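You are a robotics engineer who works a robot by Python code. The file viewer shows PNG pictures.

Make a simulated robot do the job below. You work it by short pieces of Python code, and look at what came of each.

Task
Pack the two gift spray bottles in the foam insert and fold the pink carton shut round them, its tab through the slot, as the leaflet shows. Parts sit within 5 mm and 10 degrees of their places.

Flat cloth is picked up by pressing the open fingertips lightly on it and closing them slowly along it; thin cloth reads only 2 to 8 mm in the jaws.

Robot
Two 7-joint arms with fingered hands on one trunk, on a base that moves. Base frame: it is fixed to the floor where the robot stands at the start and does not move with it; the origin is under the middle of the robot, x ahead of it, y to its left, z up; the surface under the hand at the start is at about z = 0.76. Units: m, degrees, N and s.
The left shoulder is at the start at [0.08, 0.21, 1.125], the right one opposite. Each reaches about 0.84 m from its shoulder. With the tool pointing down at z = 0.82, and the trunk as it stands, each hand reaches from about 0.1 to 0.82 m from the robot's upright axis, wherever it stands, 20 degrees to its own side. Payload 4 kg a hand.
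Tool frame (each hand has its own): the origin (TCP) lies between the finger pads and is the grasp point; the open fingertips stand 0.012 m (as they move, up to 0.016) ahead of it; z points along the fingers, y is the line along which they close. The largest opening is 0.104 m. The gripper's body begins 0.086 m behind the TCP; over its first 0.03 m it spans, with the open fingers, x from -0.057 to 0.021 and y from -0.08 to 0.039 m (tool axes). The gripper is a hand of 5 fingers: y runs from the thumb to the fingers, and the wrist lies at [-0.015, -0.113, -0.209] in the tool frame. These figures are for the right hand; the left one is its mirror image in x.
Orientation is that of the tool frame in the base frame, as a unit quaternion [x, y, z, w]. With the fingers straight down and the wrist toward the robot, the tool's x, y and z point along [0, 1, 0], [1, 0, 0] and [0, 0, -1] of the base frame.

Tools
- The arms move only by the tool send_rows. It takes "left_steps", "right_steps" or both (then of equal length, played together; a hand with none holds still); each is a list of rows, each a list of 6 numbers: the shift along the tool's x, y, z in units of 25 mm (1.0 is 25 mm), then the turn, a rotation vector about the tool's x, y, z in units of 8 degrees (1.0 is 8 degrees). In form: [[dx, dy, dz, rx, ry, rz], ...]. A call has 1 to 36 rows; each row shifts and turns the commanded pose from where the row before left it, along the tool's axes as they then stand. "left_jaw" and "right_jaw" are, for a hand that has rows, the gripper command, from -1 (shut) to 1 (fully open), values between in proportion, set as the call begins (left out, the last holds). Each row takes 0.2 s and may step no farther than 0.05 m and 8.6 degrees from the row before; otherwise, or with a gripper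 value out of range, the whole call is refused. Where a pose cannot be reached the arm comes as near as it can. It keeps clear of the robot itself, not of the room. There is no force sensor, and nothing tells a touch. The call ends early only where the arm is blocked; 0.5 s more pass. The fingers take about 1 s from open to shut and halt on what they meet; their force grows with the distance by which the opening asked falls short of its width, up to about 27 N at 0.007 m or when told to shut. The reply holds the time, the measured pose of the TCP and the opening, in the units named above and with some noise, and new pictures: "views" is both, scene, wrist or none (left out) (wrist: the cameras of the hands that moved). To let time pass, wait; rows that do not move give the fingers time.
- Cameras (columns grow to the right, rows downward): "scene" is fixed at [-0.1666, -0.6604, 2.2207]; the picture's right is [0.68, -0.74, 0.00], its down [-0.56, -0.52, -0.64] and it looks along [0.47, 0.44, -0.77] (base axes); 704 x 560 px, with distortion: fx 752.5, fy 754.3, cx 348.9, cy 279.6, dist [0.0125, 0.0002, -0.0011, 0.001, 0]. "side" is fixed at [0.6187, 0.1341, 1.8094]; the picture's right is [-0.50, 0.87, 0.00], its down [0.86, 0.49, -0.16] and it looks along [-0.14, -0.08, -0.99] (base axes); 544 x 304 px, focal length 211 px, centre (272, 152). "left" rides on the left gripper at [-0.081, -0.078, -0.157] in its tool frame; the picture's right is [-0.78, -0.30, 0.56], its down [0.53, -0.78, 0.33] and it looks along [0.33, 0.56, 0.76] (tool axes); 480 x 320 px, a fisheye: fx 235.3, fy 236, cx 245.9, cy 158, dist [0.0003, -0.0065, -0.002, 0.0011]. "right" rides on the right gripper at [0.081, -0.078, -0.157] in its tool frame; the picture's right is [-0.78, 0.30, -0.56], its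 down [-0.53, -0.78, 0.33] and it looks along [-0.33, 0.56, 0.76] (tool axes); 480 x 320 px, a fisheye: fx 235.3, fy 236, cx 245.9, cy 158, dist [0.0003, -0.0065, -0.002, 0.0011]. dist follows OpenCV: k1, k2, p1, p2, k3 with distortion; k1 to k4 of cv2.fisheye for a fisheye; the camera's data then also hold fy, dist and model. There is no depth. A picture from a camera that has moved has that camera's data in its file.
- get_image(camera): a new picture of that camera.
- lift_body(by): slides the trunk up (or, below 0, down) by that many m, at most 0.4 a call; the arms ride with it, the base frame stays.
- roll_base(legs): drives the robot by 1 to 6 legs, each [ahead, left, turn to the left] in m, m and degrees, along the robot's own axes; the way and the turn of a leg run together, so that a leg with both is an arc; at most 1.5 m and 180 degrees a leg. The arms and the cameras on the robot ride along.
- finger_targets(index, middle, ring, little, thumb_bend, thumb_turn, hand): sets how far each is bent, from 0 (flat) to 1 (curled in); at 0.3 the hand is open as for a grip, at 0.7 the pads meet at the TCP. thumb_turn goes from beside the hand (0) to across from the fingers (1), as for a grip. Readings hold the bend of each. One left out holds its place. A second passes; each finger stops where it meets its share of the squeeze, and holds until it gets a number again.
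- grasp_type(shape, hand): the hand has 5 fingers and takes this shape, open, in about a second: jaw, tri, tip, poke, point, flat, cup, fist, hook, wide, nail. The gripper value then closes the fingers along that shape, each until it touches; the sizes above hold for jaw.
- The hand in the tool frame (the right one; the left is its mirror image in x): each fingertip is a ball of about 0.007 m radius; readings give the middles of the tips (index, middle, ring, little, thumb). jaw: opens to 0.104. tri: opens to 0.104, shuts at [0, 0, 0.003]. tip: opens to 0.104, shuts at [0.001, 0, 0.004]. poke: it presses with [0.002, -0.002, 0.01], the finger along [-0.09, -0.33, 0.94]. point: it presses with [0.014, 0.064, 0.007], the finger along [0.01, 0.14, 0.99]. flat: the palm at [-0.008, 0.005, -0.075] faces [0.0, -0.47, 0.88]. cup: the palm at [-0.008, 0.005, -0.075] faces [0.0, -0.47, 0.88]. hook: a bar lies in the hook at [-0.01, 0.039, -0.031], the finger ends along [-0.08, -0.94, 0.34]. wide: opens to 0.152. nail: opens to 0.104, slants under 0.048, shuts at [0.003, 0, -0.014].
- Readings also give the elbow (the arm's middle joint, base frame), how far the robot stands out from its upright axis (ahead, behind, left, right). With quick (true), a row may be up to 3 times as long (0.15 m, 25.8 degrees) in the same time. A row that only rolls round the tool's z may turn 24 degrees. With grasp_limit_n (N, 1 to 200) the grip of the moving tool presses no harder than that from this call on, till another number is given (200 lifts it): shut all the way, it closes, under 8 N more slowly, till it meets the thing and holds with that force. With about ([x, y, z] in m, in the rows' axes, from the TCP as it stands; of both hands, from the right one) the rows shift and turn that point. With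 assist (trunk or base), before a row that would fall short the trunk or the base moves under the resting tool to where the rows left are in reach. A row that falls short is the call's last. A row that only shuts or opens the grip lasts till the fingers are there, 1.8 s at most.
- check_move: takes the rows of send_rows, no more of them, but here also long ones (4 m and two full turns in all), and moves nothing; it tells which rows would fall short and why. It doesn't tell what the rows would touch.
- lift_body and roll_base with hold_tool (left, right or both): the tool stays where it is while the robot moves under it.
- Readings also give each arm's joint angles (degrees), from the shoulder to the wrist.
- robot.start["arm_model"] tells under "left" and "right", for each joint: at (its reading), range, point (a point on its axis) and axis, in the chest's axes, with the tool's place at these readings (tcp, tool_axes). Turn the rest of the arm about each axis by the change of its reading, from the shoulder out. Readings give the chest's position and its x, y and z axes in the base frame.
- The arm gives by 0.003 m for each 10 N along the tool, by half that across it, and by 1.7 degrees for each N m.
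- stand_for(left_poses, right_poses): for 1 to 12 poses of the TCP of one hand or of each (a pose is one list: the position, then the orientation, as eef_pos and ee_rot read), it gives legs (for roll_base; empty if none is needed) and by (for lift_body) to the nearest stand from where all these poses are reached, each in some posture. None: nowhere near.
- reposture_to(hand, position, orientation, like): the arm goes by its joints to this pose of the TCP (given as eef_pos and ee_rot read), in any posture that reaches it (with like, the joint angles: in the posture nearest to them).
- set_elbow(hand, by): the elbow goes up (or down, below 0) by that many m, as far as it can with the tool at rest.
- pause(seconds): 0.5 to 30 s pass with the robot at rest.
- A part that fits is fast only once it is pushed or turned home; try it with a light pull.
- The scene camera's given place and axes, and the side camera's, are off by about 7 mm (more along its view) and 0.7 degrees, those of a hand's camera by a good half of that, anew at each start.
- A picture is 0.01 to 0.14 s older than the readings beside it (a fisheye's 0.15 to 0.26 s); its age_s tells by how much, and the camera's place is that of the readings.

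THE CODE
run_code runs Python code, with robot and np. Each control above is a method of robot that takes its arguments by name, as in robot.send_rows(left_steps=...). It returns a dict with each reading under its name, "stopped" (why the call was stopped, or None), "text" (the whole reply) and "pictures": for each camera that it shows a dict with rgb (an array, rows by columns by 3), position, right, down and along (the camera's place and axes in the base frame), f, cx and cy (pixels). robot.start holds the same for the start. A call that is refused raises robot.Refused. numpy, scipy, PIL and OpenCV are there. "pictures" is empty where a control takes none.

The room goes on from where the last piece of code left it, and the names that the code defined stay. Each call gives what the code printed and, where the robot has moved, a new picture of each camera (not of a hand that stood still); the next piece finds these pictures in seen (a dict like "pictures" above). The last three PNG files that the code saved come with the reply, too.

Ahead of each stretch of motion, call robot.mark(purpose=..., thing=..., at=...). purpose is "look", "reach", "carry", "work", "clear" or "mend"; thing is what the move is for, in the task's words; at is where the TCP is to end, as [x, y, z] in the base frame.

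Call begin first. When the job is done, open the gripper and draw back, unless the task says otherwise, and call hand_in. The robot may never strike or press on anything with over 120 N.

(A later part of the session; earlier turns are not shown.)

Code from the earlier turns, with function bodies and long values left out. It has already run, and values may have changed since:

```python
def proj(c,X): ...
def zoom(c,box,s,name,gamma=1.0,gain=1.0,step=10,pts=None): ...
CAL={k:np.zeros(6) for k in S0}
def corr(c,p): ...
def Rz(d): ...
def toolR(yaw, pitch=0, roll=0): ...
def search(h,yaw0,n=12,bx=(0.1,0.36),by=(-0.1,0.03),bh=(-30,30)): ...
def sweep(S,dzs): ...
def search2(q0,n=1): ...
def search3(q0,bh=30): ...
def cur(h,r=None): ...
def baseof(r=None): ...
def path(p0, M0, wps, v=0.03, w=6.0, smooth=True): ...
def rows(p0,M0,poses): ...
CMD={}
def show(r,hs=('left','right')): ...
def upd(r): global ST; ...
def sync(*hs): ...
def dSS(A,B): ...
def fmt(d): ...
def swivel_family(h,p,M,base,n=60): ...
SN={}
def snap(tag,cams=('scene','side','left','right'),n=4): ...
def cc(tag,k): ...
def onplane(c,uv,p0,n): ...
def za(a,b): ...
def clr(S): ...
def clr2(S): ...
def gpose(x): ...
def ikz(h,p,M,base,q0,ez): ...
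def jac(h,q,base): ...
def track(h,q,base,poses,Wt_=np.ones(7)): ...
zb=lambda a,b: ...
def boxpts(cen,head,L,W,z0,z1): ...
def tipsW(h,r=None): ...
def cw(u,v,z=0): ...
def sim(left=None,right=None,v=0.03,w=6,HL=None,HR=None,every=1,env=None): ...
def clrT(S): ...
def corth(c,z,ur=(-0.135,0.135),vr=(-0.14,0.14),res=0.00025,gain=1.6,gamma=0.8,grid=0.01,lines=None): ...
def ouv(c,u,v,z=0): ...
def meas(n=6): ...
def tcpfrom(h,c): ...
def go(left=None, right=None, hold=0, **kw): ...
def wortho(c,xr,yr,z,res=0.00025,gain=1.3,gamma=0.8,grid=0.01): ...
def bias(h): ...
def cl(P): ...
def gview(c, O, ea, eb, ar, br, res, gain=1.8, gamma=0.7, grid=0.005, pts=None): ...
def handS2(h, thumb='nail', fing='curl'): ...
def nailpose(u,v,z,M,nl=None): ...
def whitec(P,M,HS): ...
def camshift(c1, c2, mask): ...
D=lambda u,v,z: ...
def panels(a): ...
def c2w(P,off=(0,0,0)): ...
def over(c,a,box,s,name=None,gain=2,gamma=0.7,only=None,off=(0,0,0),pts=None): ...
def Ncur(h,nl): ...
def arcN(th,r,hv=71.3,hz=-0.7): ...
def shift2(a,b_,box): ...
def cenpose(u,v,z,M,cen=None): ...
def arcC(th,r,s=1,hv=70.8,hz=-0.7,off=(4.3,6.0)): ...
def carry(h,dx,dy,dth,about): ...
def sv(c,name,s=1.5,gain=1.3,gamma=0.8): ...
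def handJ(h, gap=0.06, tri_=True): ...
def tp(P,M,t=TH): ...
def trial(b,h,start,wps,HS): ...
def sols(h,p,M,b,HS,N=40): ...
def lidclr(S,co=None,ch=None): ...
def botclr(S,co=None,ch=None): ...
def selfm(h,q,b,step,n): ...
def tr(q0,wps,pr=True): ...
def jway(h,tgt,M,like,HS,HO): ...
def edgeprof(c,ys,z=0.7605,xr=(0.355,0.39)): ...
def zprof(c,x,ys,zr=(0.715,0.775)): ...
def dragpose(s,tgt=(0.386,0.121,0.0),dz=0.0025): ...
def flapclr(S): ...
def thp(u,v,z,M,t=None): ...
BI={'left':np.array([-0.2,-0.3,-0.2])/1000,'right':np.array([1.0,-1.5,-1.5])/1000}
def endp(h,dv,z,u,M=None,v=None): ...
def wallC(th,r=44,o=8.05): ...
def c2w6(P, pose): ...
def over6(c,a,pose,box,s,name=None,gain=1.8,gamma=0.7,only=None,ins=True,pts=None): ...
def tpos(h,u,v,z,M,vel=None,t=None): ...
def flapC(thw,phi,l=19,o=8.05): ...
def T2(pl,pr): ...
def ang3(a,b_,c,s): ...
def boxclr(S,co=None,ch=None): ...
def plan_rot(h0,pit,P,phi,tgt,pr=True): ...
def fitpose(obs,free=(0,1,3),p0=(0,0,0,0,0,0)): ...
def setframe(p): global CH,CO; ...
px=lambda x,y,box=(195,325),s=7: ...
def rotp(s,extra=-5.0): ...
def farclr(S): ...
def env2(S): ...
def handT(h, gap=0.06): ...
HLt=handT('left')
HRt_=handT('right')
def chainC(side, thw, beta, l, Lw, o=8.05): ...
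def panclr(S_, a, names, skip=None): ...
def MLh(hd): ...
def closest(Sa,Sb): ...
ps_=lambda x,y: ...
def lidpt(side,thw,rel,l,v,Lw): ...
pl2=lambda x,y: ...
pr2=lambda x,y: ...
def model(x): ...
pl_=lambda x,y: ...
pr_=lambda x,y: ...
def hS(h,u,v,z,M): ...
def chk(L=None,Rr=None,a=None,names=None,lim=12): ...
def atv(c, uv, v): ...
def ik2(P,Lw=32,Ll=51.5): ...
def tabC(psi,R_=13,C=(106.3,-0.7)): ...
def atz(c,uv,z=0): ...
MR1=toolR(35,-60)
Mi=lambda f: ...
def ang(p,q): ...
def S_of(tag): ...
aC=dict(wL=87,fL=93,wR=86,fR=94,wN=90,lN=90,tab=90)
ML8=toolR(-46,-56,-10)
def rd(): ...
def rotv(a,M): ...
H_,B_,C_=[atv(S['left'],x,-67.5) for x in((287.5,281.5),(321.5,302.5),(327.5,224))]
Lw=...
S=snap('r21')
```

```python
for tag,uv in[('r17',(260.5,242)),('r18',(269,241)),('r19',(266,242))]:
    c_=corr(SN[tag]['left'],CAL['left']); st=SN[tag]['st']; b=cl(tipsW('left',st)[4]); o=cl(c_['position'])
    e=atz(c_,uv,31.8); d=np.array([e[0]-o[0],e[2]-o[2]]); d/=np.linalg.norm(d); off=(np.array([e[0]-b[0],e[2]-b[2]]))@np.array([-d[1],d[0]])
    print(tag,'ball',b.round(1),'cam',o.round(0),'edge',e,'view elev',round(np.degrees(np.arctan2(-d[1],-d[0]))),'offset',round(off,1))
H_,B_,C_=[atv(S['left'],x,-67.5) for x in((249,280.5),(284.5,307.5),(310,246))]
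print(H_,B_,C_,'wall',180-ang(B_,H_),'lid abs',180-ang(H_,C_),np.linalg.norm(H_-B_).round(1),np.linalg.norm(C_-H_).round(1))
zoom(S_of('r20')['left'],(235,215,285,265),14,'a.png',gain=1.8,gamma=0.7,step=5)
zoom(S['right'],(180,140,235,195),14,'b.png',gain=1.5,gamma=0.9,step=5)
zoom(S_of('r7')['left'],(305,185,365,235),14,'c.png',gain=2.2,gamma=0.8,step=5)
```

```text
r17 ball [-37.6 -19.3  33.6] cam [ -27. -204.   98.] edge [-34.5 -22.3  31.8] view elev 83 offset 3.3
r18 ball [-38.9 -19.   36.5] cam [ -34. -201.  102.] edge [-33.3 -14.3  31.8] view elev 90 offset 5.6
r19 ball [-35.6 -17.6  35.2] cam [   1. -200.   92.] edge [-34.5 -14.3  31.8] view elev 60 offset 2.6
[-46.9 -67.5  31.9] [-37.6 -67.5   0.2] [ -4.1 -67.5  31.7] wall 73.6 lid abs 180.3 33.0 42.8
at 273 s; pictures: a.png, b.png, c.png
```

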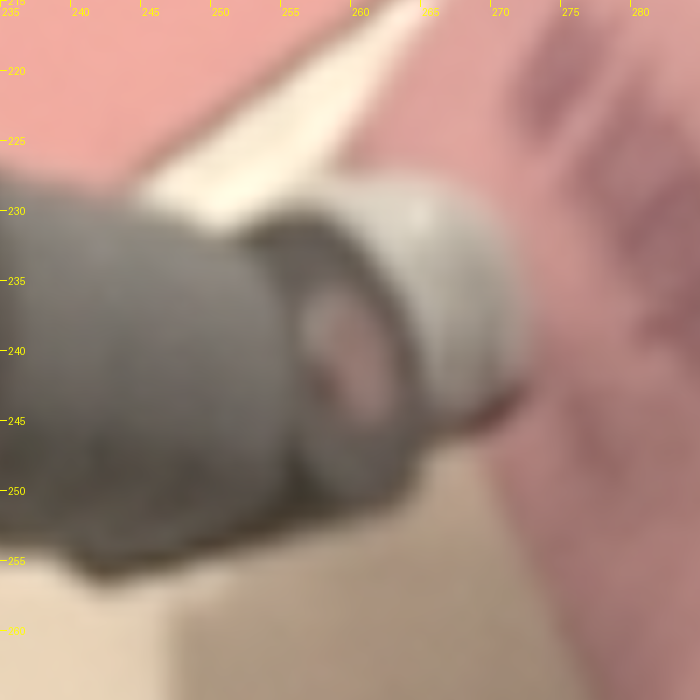

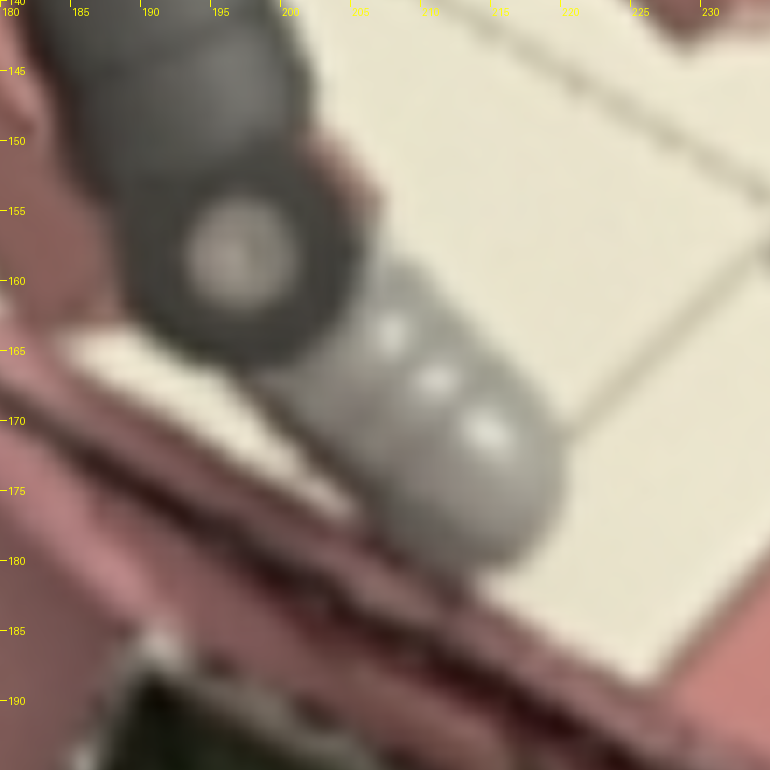

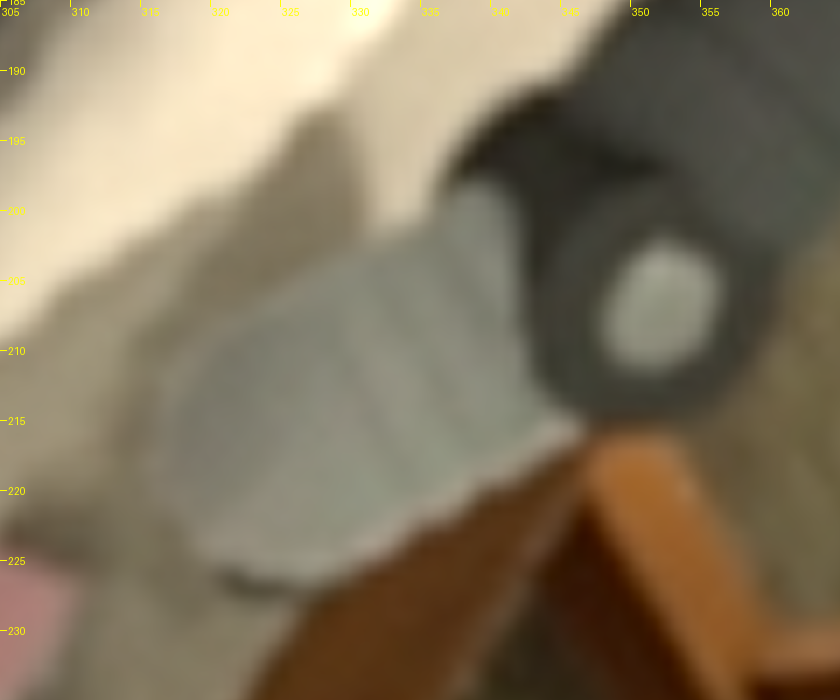

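```python
for Mr in[toolR(35,-68),toolR(30,-72),toolR(40,-70)]:
    for rv in(-36,-42):
        print(rv,end=' '); chk((-36,-21,27,ML8),(8,rv,35,Mr),aC,names=['lN','fR','wR'])
        print(rv,end=' '); chk((-17,-10,31,ML8),(8,rv,35,Mr),aC,names=['lN','fR','wR'])
```

```text
-36 l {'fR': 11.0, 'lN': -2.0} {'white': 25, 'table': 20, 'lid': 20, 'box': -4} | r {'fR': 1.1, 'lN': -0.9} {'table': 28, 'lid': 28, 'box': -14} | hands (np.float64(0.033), array([-36., -21.,  27.]), array([  8., -37.,  35.]))
-36 l {'fR': 10.4, 'lN': -3.3} {'table': 24, 'lid': 24, 'box': -18} | r {'fR': 1.1, 'lN': -0.9} {'table': 28, 'lid': 28, 'box': -14} | hands (np.float64(0.019), array([-23., -22.,  37.]), array([  8., -37.,  35.]))
-42 l {'fR': 11.0, 'lN': -2.0} {'white': 25, 'table': 20, 'lid': 20, 'box': -4} | r {'fR': -0.1, 'lN': -0.9} {'table': 28, 'lid': 28, 'box': -14} | hands (np.float64(0.035), array([-39., -27.,  30.]), array([  8., -43.,  35.]))
-42 l {'fR': 10.4, 'lN': -3.3} {'table': 24, 'lid': 24, 'box': -18} | r {'fR': -0.1, 'lN': -0.9} {'table': 28, 'lid': 28, 'box': -14} | hands (np.float64(0.02), array([-39., -53.,  97.]), array([  7., -51., 113.]))
-36 l {'fR': 11.0, 'lN': -2.0} {'white': 25, 'table': 20, 'lid': 20, 'box': -4} | r {'fR': -0.6, 'lN': -2.0} {'table': 28, 'lid': 28, 'box': -14} | hands (np.float64(0.033), array([-36., -21.,  27.]), array([  8., -37.,  35.]))
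-36 l {'fR': 10.4, 'lN': -3.3} {'table': 24, 'lid': 24, 'box': -18} | r {'fR': -0.6, 'lN': -2.0} {'table': 28, 'lid': 28, 'box': -14} | hands (np.float64(0.019), array([-23., -22.,  37.]), array([  8., -37.,  35.]))
-42 l {'fR': 11.0, 'lN': -2.0} {'white': 25, 'table': 20, 'lid': 20, 'box': -4} | r {'wR': 9.3, 'fR': -1.1, 'lN': -2.0} {'table': 28, 'lid': 28, 'box': -14} | hands (np.float64(0.035), array([-39., -27.,  30.]), array([  8., -43.,  35.]))
-42 l {'fR': 10.4, 'lN': -3.3} {'table': 24, 'lid': 24, 'box': -18} | r {'wR': 9.3, 'fR': -1.1, 'lN': -2.0} {'table': 28, 'lid': 28, 'box': -14} | hands (np.float64(0.021), array([-26., -28.,  40.]), array([  8., -43.,  35.]))
-36 l {'fR': 11.0, 'lN': -2.0} {'white': 25, 'table': 20, 'lid': 20, 'box': -4} | r {'fR': 0.9, 'lN': -0.9} {'table': 28, 'lid': 28, 'box': -14} | hands (np.float64(0.033), array([-36., -21.,  27.]), array([  8., -37.,  35.]))
-36 l {'fR': 10.4, 'lN': -3.3} {'table': 24, 'lid': 24, 'box': -18} | r {'fR': 0.9, 'lN': -0.9} {'table': 28, 'lid': 28, 'box': -14} | hands (np.float64(0.019), array([-23., -22.,  37.]), array([  8., -37.,  35.]))
-42 l {'fR': 11.0, 'lN': -2.0} {'white': 25, 'table': 20, 'lid': 20, 'box': -4} | r {'fR': -0.6, 'lN': -0.9} {'table': 28, 'lid': 28, 'box': -14} | hands (np.float64(0.035), array([-39., -27.,  30.]), array([  8., -43.,  35.]))
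-42 l {'fR': 10.4, 'lN': -3.3} {'table': 24, 'lid': 24, 'box': -18} | r {'fR': -0.6, 'lN': -0.9} {'table': 28, 'lid': 28, 'box': -14} | hands (np.float64(0.021), array([-26., -28.,  40.]), array([  8., -43.,  35.]))
at 273 s; pictures: none, as the robot has not moved
```

```python
Lw=[tpos('left',-28,-19,42,ML8,0.005),tpos('left',-34,-19,50,ML8,0.006),tpos('left',-52,-19,44,ML8,0.009),tpos('left',-57,-19,34,ML8,0.006),tpos('left',-51,-20,32.5,ML8,0.003),tpos('left',-42,-21,33,ML8,0.004),tpos('left',-32,-22,32,ML8,0.004),tpos('left',-34.5,-23,26,ML8,0.003)]
robot.mark(purpose='work',thing='near wall of the pink carton: push upright and hold',at=Lw[-1][0].round(3).tolist())
go(left=Lw,hold=1,quiet=True); rd()
S=snap('r22')
zoom(S['left'],(220,160,420,320),5.2,'a.png',gain=1.8,gamma=0.7)
zoom(S['right'],(130,120,290,250),6.5,'b.png',gain=1.8,gamma=0.7)
```

```text
left 23 rows; err mm [-0.6  1.2  4. ] deg [ 0.2  0.1 -0.5]
L [-42.3 -20.   28.3] [ 0.0064 -0.036   0.0025] R [ 38.  -20.6   8. ] [-0.0011 -0.031   0.0022]
at 277 s; pictures: scene, left, side, a.png, b.png
```

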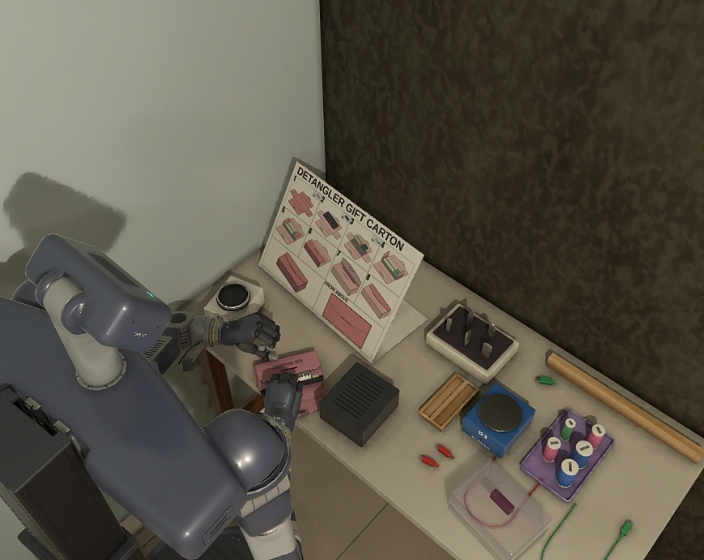

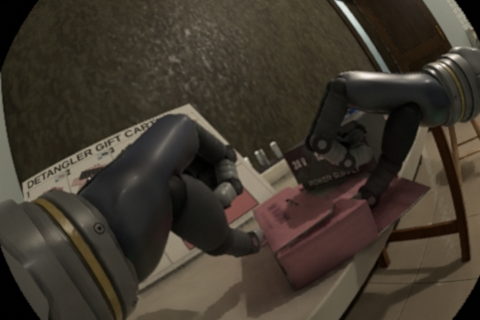

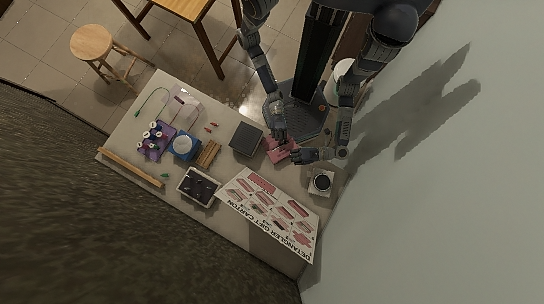

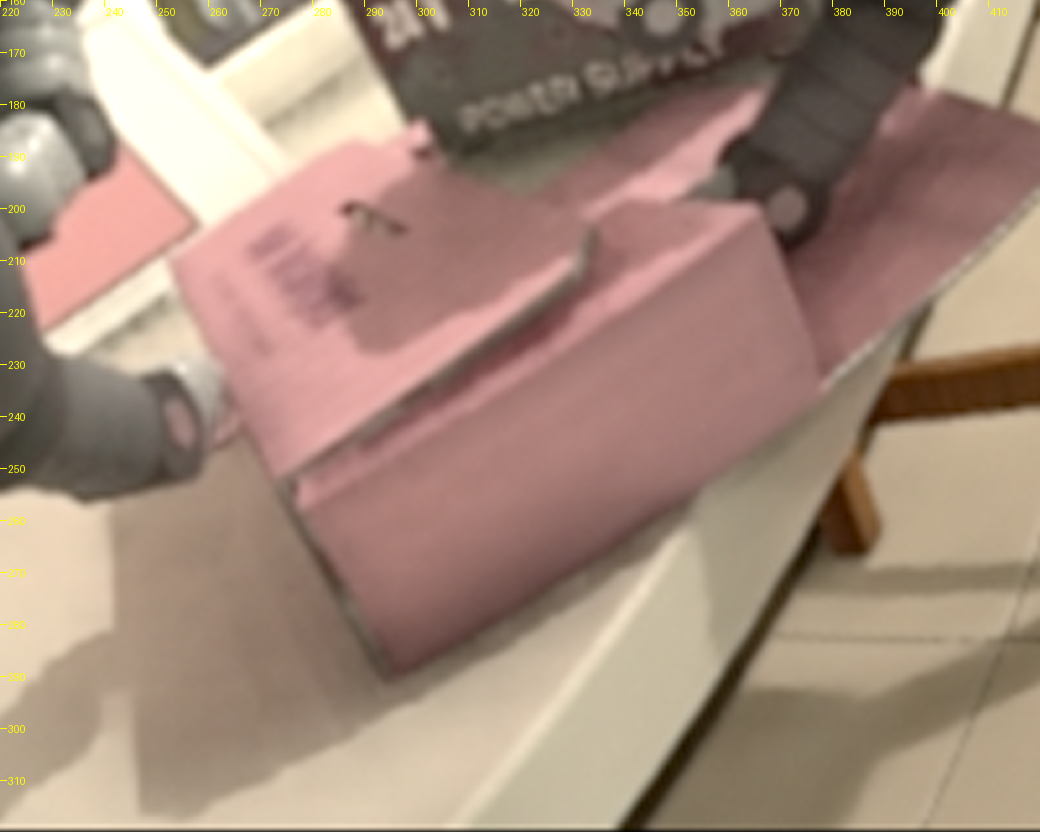

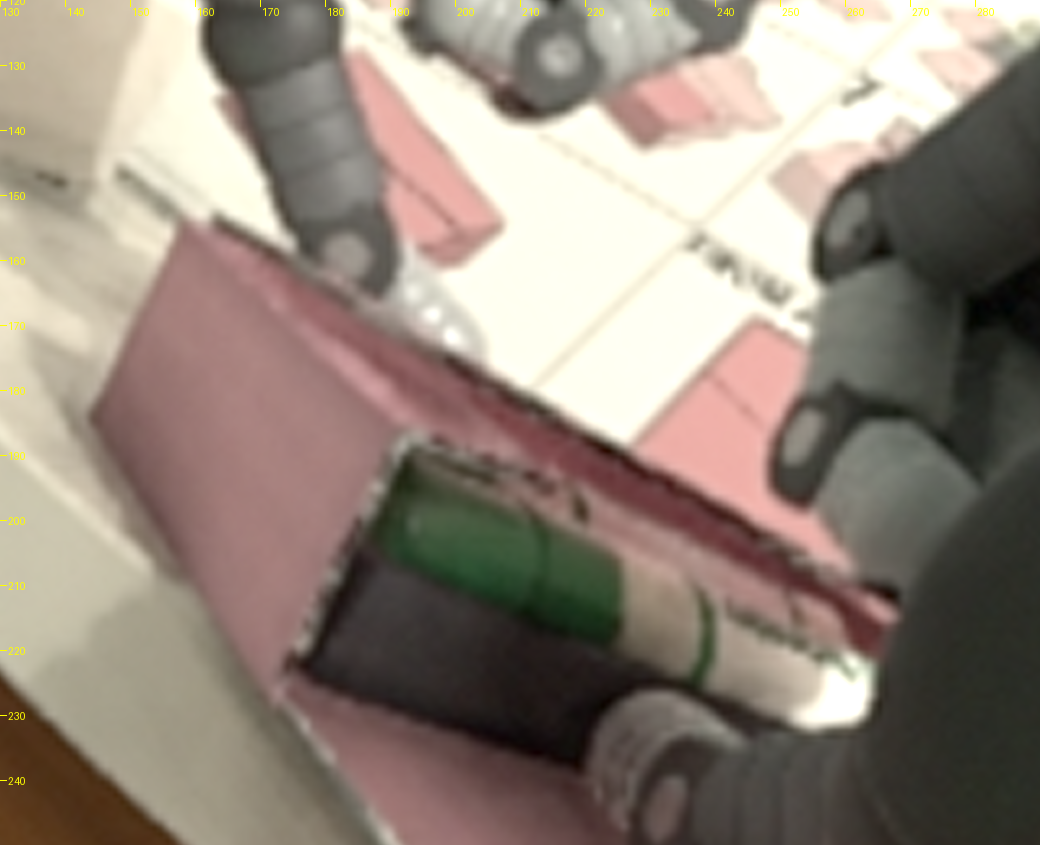

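```python
MR4=toolR(40,-66); BI['right']=np.array([-0.0005,0.0,0.0005])
Lw=[tpos('left',-50,-22,28,ML8,0.006),tpos('left',-57,-23,37,ML8,0.007),tpos('left',-49,-26,54,ML8,0.01),tpos('left',-24,-31,58,ML8,0.013),tpos('left',-17,-33,42,ML8,0.008),tpos('left',-14,-34,28.5,ML8,0.005)]
p0=CMD['right']
Rw=[(p0[0],p0[1])]*15+[tpos('right',43,-24,13,MR1,0.007),tpos('right',75,-34,22,toolR(38,-63),0.017),tpos('right',113,-43,17,MR4,0.017),tpos('right',114,-43,-5,MR4,0.011),tpos('right',95,-41,-8,MR4,0.008)]
sim(Lw,Rw,HL=HLt,HR=HRt_)
robot.mark(purpose='reach',thing='far wall of the pink carton, other hand holds the slot lid',at=Rw[-1][0].round(3).tolist())
go(left=Lw,right=Rw,hold=1,quiet=True); rd()
S=snap('r23')
a=dict(aC,wN=74,lN=104,wF=6)
over6(S['left'],a,[0,0,0,0,0,0],(220,130,440,320),4.7,'a.png',ins=False,only=['wN','lN','lN1','wF','lF','tab'])
c=S['scene']; p=proj(c,cw(.02,0,0)); box=(p[0]-55,p[1]-55,p[0]+55,p[1]+50)
over6(c,a,[0,0,0,0,0,0],np.array(box),9,'c.png',ins=False,only=['lN','wF','lF','fL','fR'],gain=1.3,gamma=0.8)
over6(S['right'],a,[0,0,0,0,0,0],(100,130,320,320),4.7,'b.png',ins=False,only=['wN','lN','lN1','wF','lF','tab'])
```

```text
left q [  11.   -1.    5.   75.   98.  -77. -102.] err 0.0 elbow [0.031 0.2   0.904] {'wy': 0.057, 'white': 0.012, 'table': 0.016}
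right q [-77. -25.  18.  75.  34.  54. -20.] err 0.0 elbow [ 0.072 -0.349  0.939] {'power': 0.031, 'table': -0.009}
30 rows; between arms 0.025 at end 0.09
left 31 rows; err mm [-0.2  0.9  7.1] deg [ 0.2  0.2 -0.5]
right 31 rows; err mm [-1.5  0.4  1.7] deg [-0.1 -0.1 -0. ]
L [-14.4 -30.1  39.6] [-0.0006 -0.0299  0.0025] R [ 95.3 -41.5  -6.6] [-0.0005 -0.0378  0.003 ]
at 284 s; pictures: scene, right, left, side, a.png, c.png, b.png
```

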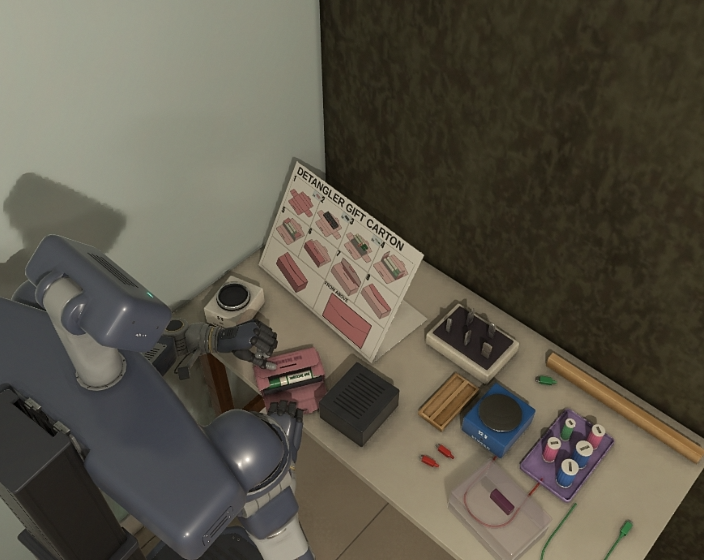

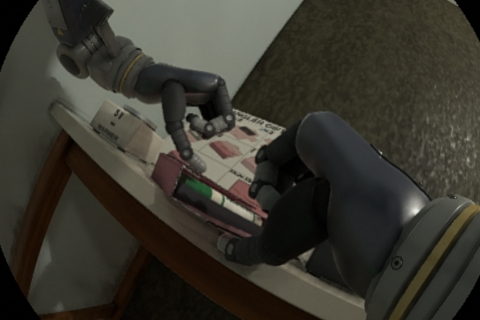

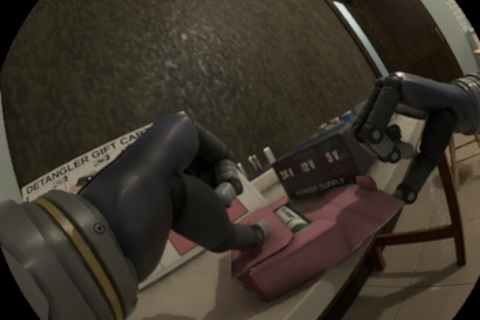

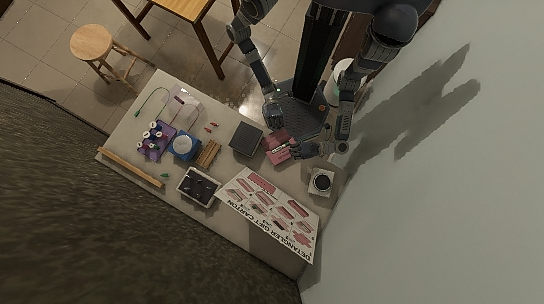

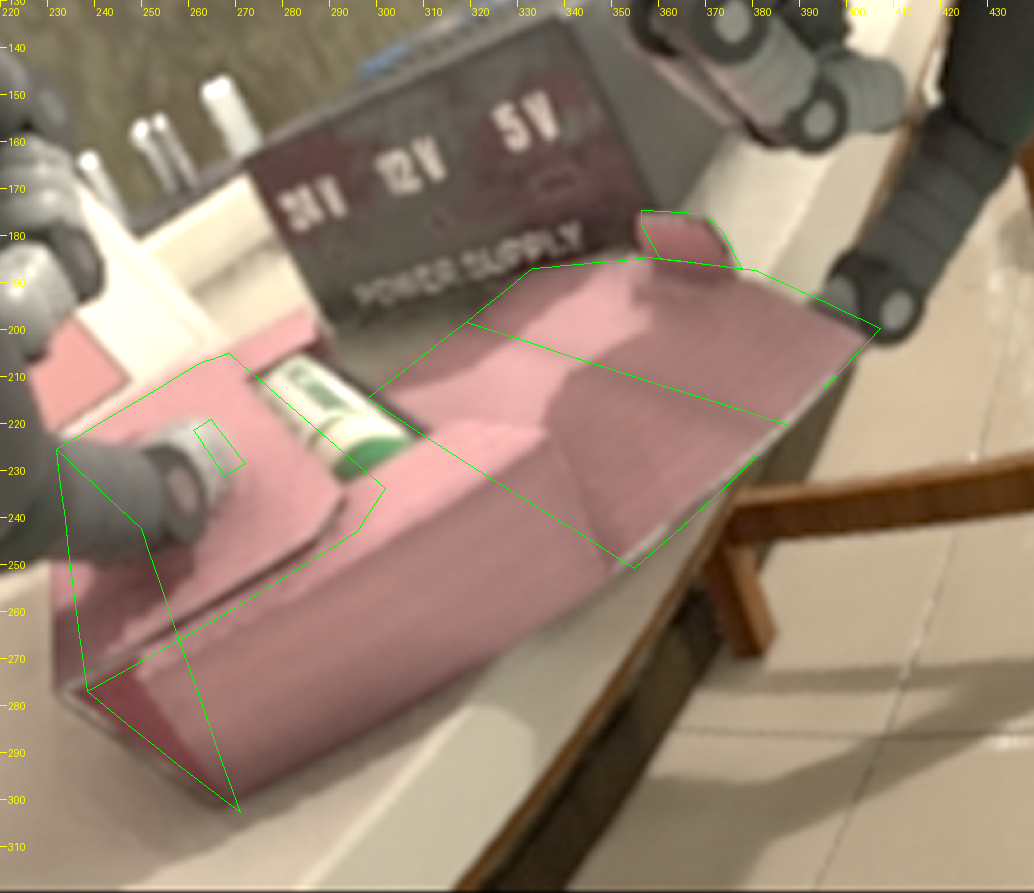

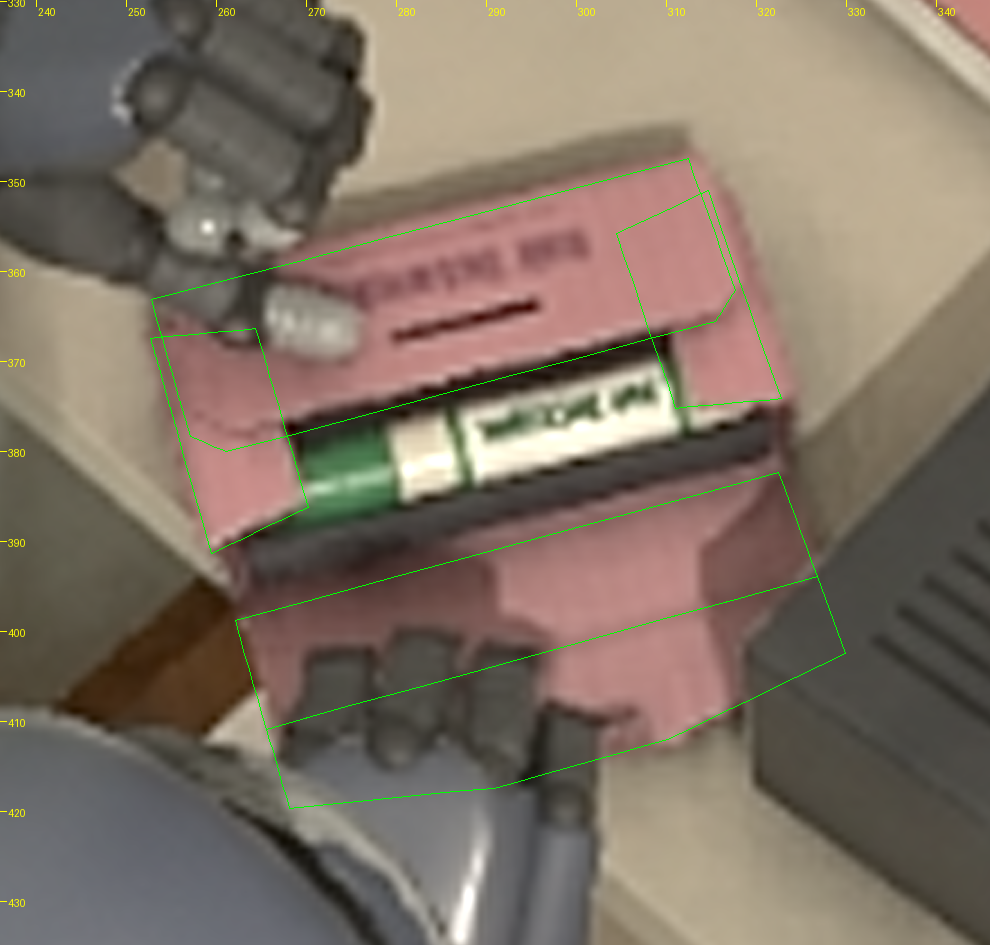

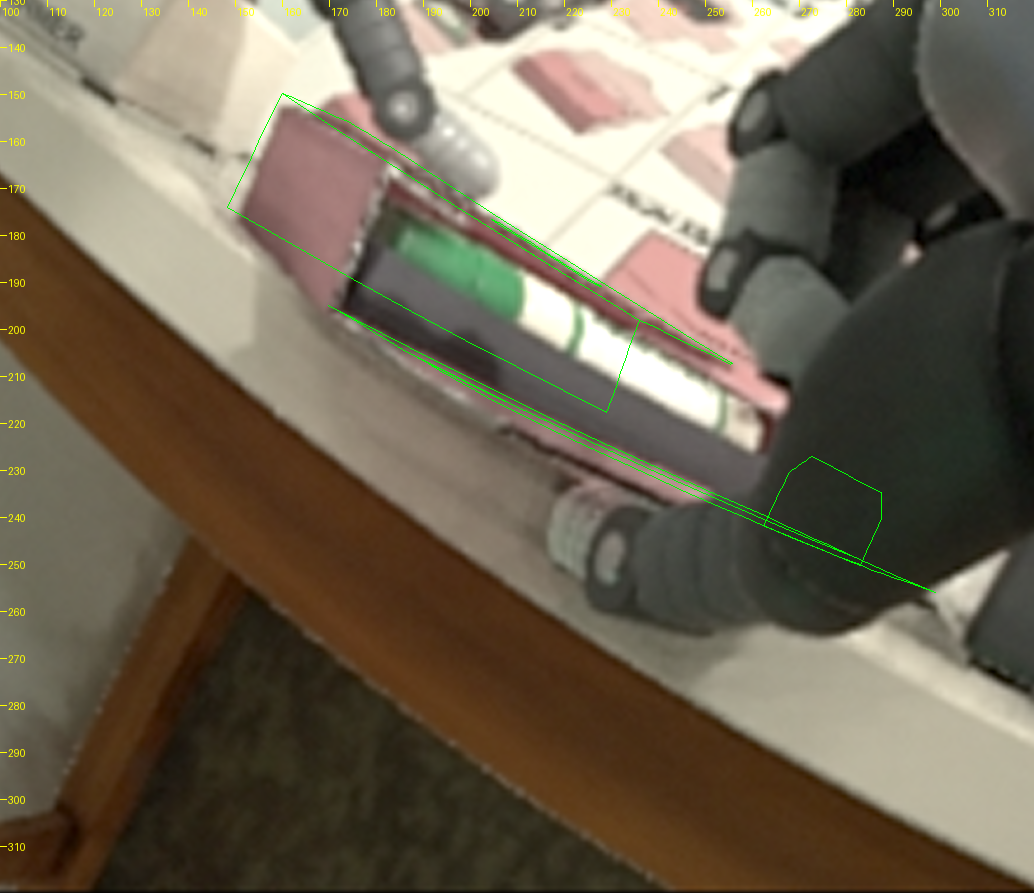

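```python
P=[(93,-41,-2,.004),(91.5,-40,11,.006),(83.5,-38,29,.008),(69.5,-36,43,.008),(53,-34,51,.008),(41,-33,53.5,.006),(32,-33,56,.005),(22.5,-33,53.5,.005)]
Rw=[tpos('right',u,v,z,MR4,s) for u,v,z,s in P]
sim(None,Rw,HL=HLt,HR=HRt_)
robot.mark(purpose='work',thing='far wall and tab lid of the pink carton: fold up',at=Rw[-1][0].round(3).tolist())
go(right=Rw,hold=1,quiet=True); rd()
S=snap('r24')
a=dict(aC,wN=74,lN=104,wF=91,lF=38,tab=91)
over6(S['left'],a,[0,0,0,0,0,0],(215,130,415,320),5,'a.png',ins=False,only=['wN','lN','lN1','wF','lF','tab'])
over6(S['right'],a,[0,0,0,0,0,0],(120,150,320,320),5,'b.png',ins=False,only=['wN','lN','lN1','wF','lF','tab'])
```

```text
left q [  11.   -1.    5.   75.   97.  -77. -101.] err 0.0 elbow [0.032 0.199 0.903] {'white': 0.046, 'table': 0.019}
right q [-78. -17.  26.  84.  34.  37. -25.] err 0.0 elbow [ 0.078 -0.311  0.92 ] {'power': 0.036, 'table': 0.008}
21 rows; between arms 0.025 at end 0.025
right 22 rows; err mm [-2.4 -2.4  3.2] deg [-0.5  0.2 -0.1]
L [-15.6 -29.5  38.5] [ 0.0015 -0.0304  0.003 ] R [ 28.9 -30.7  54.7] [-0.0036 -0.0403  0.0019]
at 288 s; pictures: scene, right, side, a.png, b.png
```

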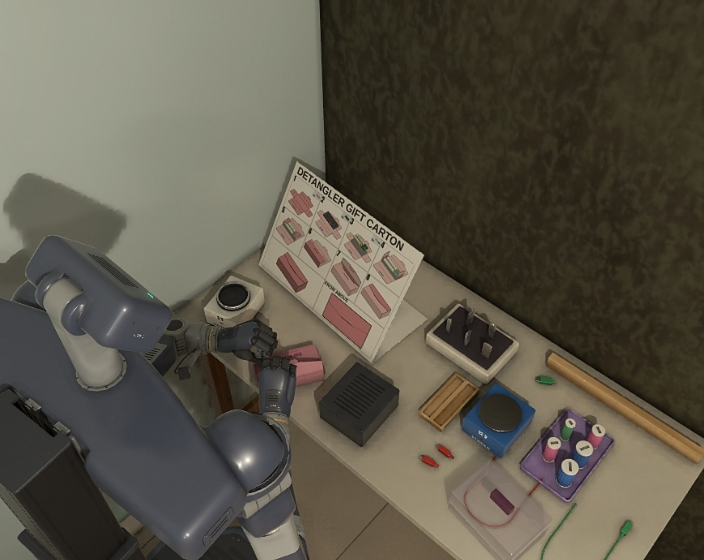

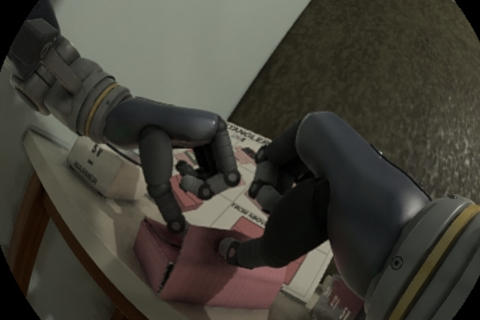

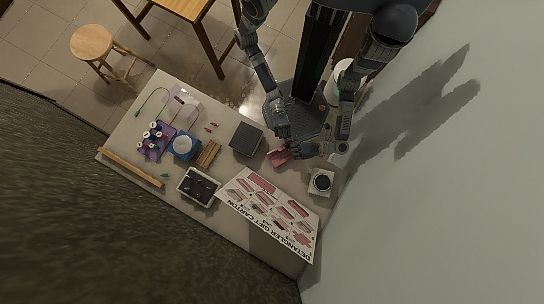

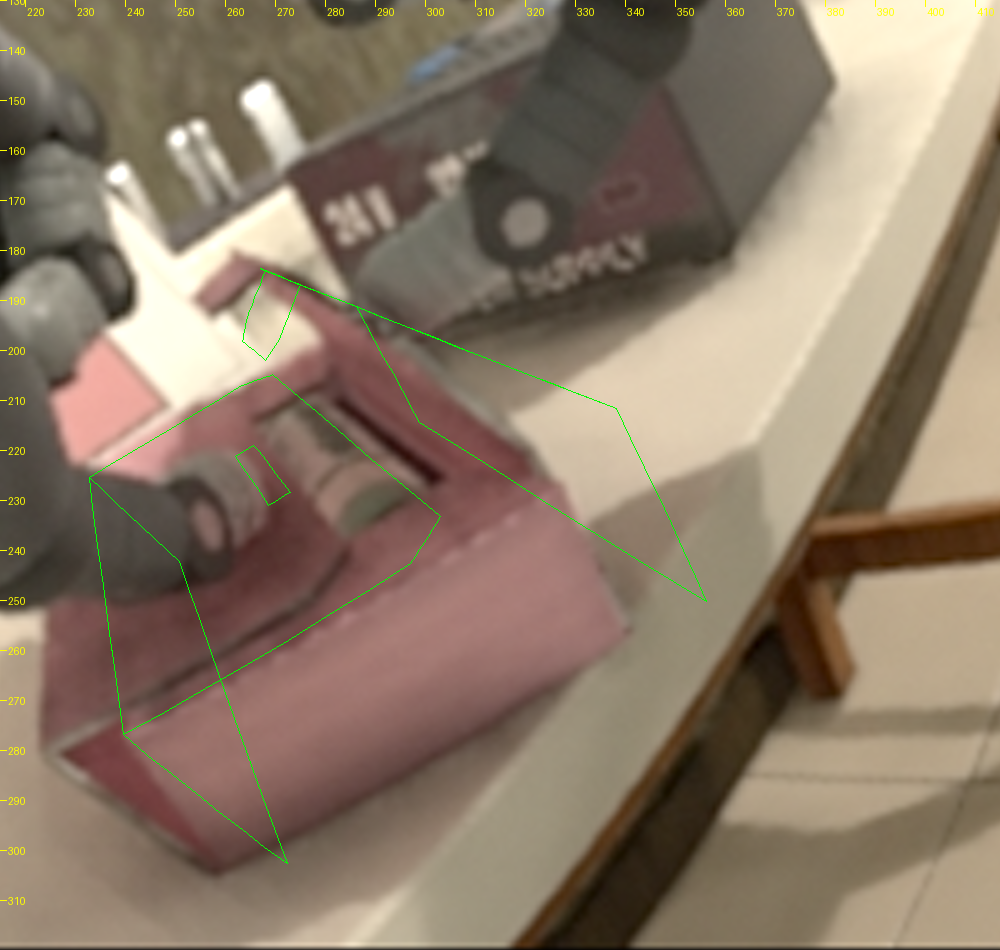

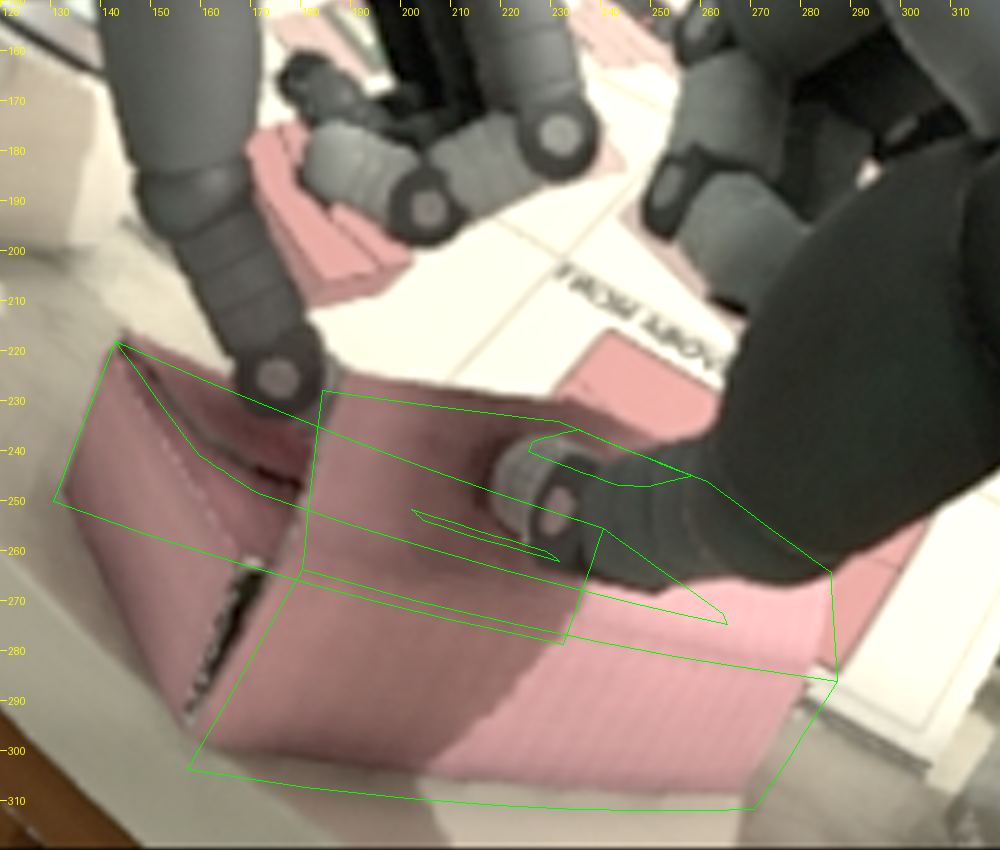

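```python
zoom(S['left'],(240,165,360,270),8.6,'a.png',gain=2.0,gamma=0.7)
zoom(S['right'],(125,205,295,320),6.2,'b.png',gain=2.0,gamma=0.7)
F=dict(hingeN=((224,281),(145,216.5)),baseN=((258,305),(132,248)),baseF=((340.5,256),(157.5,295.5)),hingeF=((324,224),(178,259)),lidc=((299,201),(187,224)))
for k,(a_,b_) in F.items(): print(k,T2(a_,b_))
print('far-end base',atz(S['right'],(267,308),-0.7),'far-end hinge',atz(S['right'],(282.5,282),34.3))
c=S['scene']; p=proj(c,cw(.0,0,0)); box=(p[0]-50,p[1]-50,p[0]+50,p[1]+40)
over6(c,dict(a,lF=28),[-7,1,0,0,0,0],np.array(box),10,'c.png',ins=False,only=['lN','wF','lF','tab'],gain=1.3,gamma=0.8)
```

```text
hingeN (array([-56.3, -64.6,  29.1]), array([0.2, 0.4]), array([ 0.2, -0.2]))
baseN (array([-45.7, -65.6,  -1.8]), array([0.9, 1.2]), array([ 0.9, -0.6]))
baseF (array([ 24.1, -66. ,  -0.7]), array([0.5, 0.6]), array([ 0.7, -0.5]))
hingeF (array([ 22.9, -66.3,  31.3]), array([-0.7, -1. ]), array([-0.9,  0.8]))
lidc (array([ 14.3, -68.2,  55.5]), array([-0.4, -0.7]), array([-0.5,  0.5]))
far-end base [27.3 72.4 -0.7] far-end hinge [24.9 73.9 34.3]
at 288 s; pictures: a.png, b.png, c.png
```

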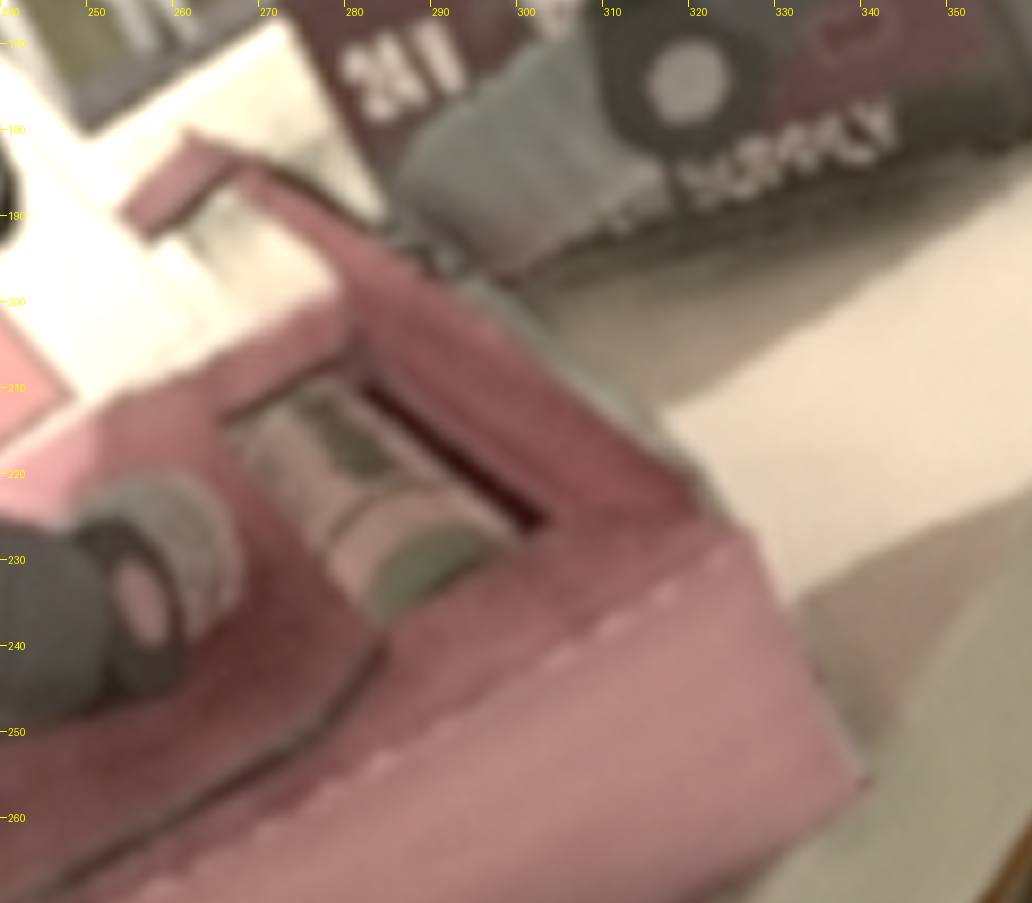

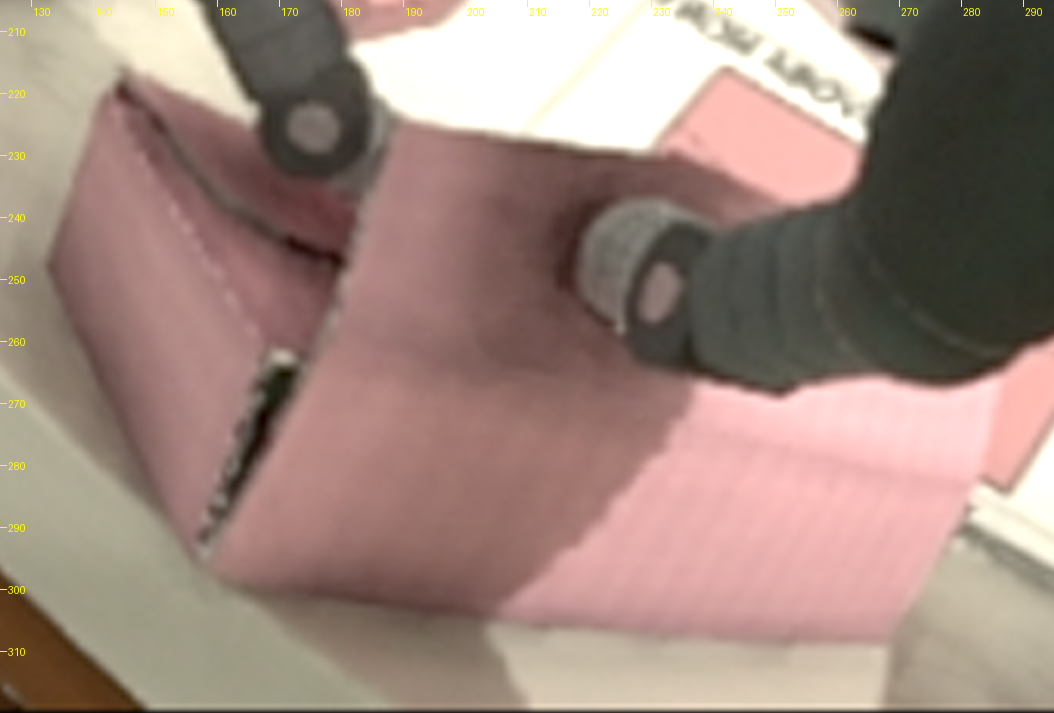

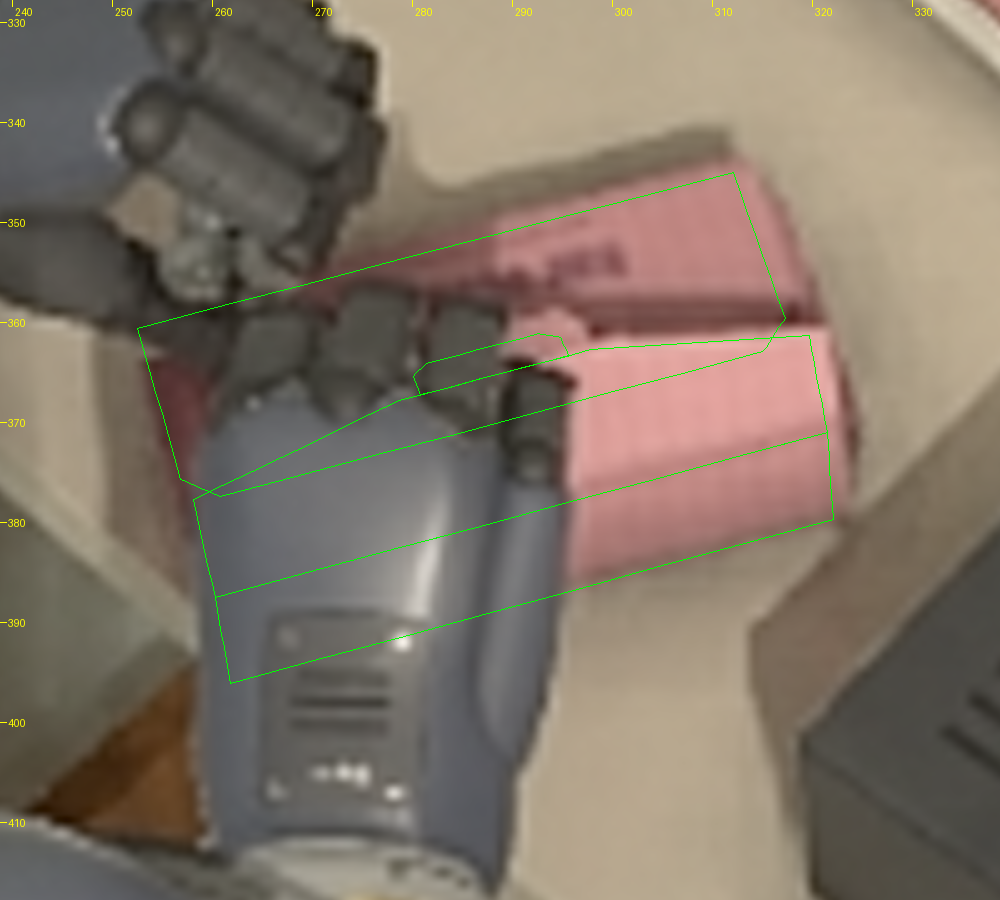

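```python
setframe([-8.7,2,0,-0.9,0,0]); rd()
BI['left']=np.array([-0.0003,0.0,0.003]); BI['right']=np.array([-0.001,0.0,0.0015])
pl=CMD['left']
Lw=[(pl[0],pl[1])]*3+[tpos('left',-9,-33,40,ML8,0.006),tpos('left',-22,-31,55,ML8,0.008),tpos('left',-49,-28,49,ML8,0.012),tpos('left',-58,-27,34,ML8,0.008),tpos('left',-55,-27,31,ML8,0.003)]
Rw=[tpos('right',45,-33,53,MR4,0.006),tpos('right',58,-30,47,MR4,0.006),tpos('right',65,-27,42,MR4,0.004)]
Lw2=[tpos('left',-45,-27,31,ML8,0.003),tpos('left',-33,-28,30.5,ML8,0.003)]
Rw2=[tpos('right',53,-26,45,MR4,0.003),tpos('right',39,-26,46.5,MR4,0.0035)]
sim(Lw+Lw2,Rw+[Rw[-1]]*8+Rw2,HL=HLt,HR=HRt_)
robot.mark(purpose='reach',thing='near and far wall of the pink carton',at=Lw[-1][0].round(3).tolist())
go(left=Lw,right=Rw,hold=1,quiet=True); rd()
S=snap('r25')
a=dict(aC,wN=68,lN=84,wF=69,lF=2,tab=91,wL=81,fL=80,wR=80,fR=80)
over6(S['left'],a,[0,0,0,0,0,0],(220,120,420,320),5,'a.png',ins=False,only=['wN','lN','lN1','wF','lF','tab'])
over6(S['right'],a,[0,0,0,0,0,0],(120,150,320,320),5,'b.png',ins=False,only=['wN','lN','lN1','wF','lF','tab'])
```

```text
CO [0.4435 0.0944 0.    ] CH -120.93
L [ -6.4 -31.6  38.5] [ 0.0015 -0.0304  0.003 ] R [ 38.1 -32.1  54.7] [-0.0036 -0.0403  0.0019]
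left q [  12.    4.    6.   71.   96.  -79. -100.] err 0.0 elbow [0.057 0.207 0.901] {'wy': 0.048, 'white': 0.007, 'table': 0.019}
right q [-79. -18.  28.  83.  33.  38. -22.] err 0.0 elbow [ 0.078 -0.316  0.921] {'power': 0.034, 'table': 0.033}
27 rows; between arms 0.029 at end 0.052
left 18 rows; err mm [ 0.2 -1.3  3.9] deg [-0.1  0.3 -0.7]
right 18 rows; err mm [-0.4  0.7  1.4] deg [-0.2  0.  -0.1]
L [-55.5 -26.   32.2] [ 0.0001 -0.0379  0.0024] R [ 64.1 -26.1  41.8] [-0.0007 -0.038   0.0034]
at 292 s; pictures: scene, right, left, side, a.png, b.png
```

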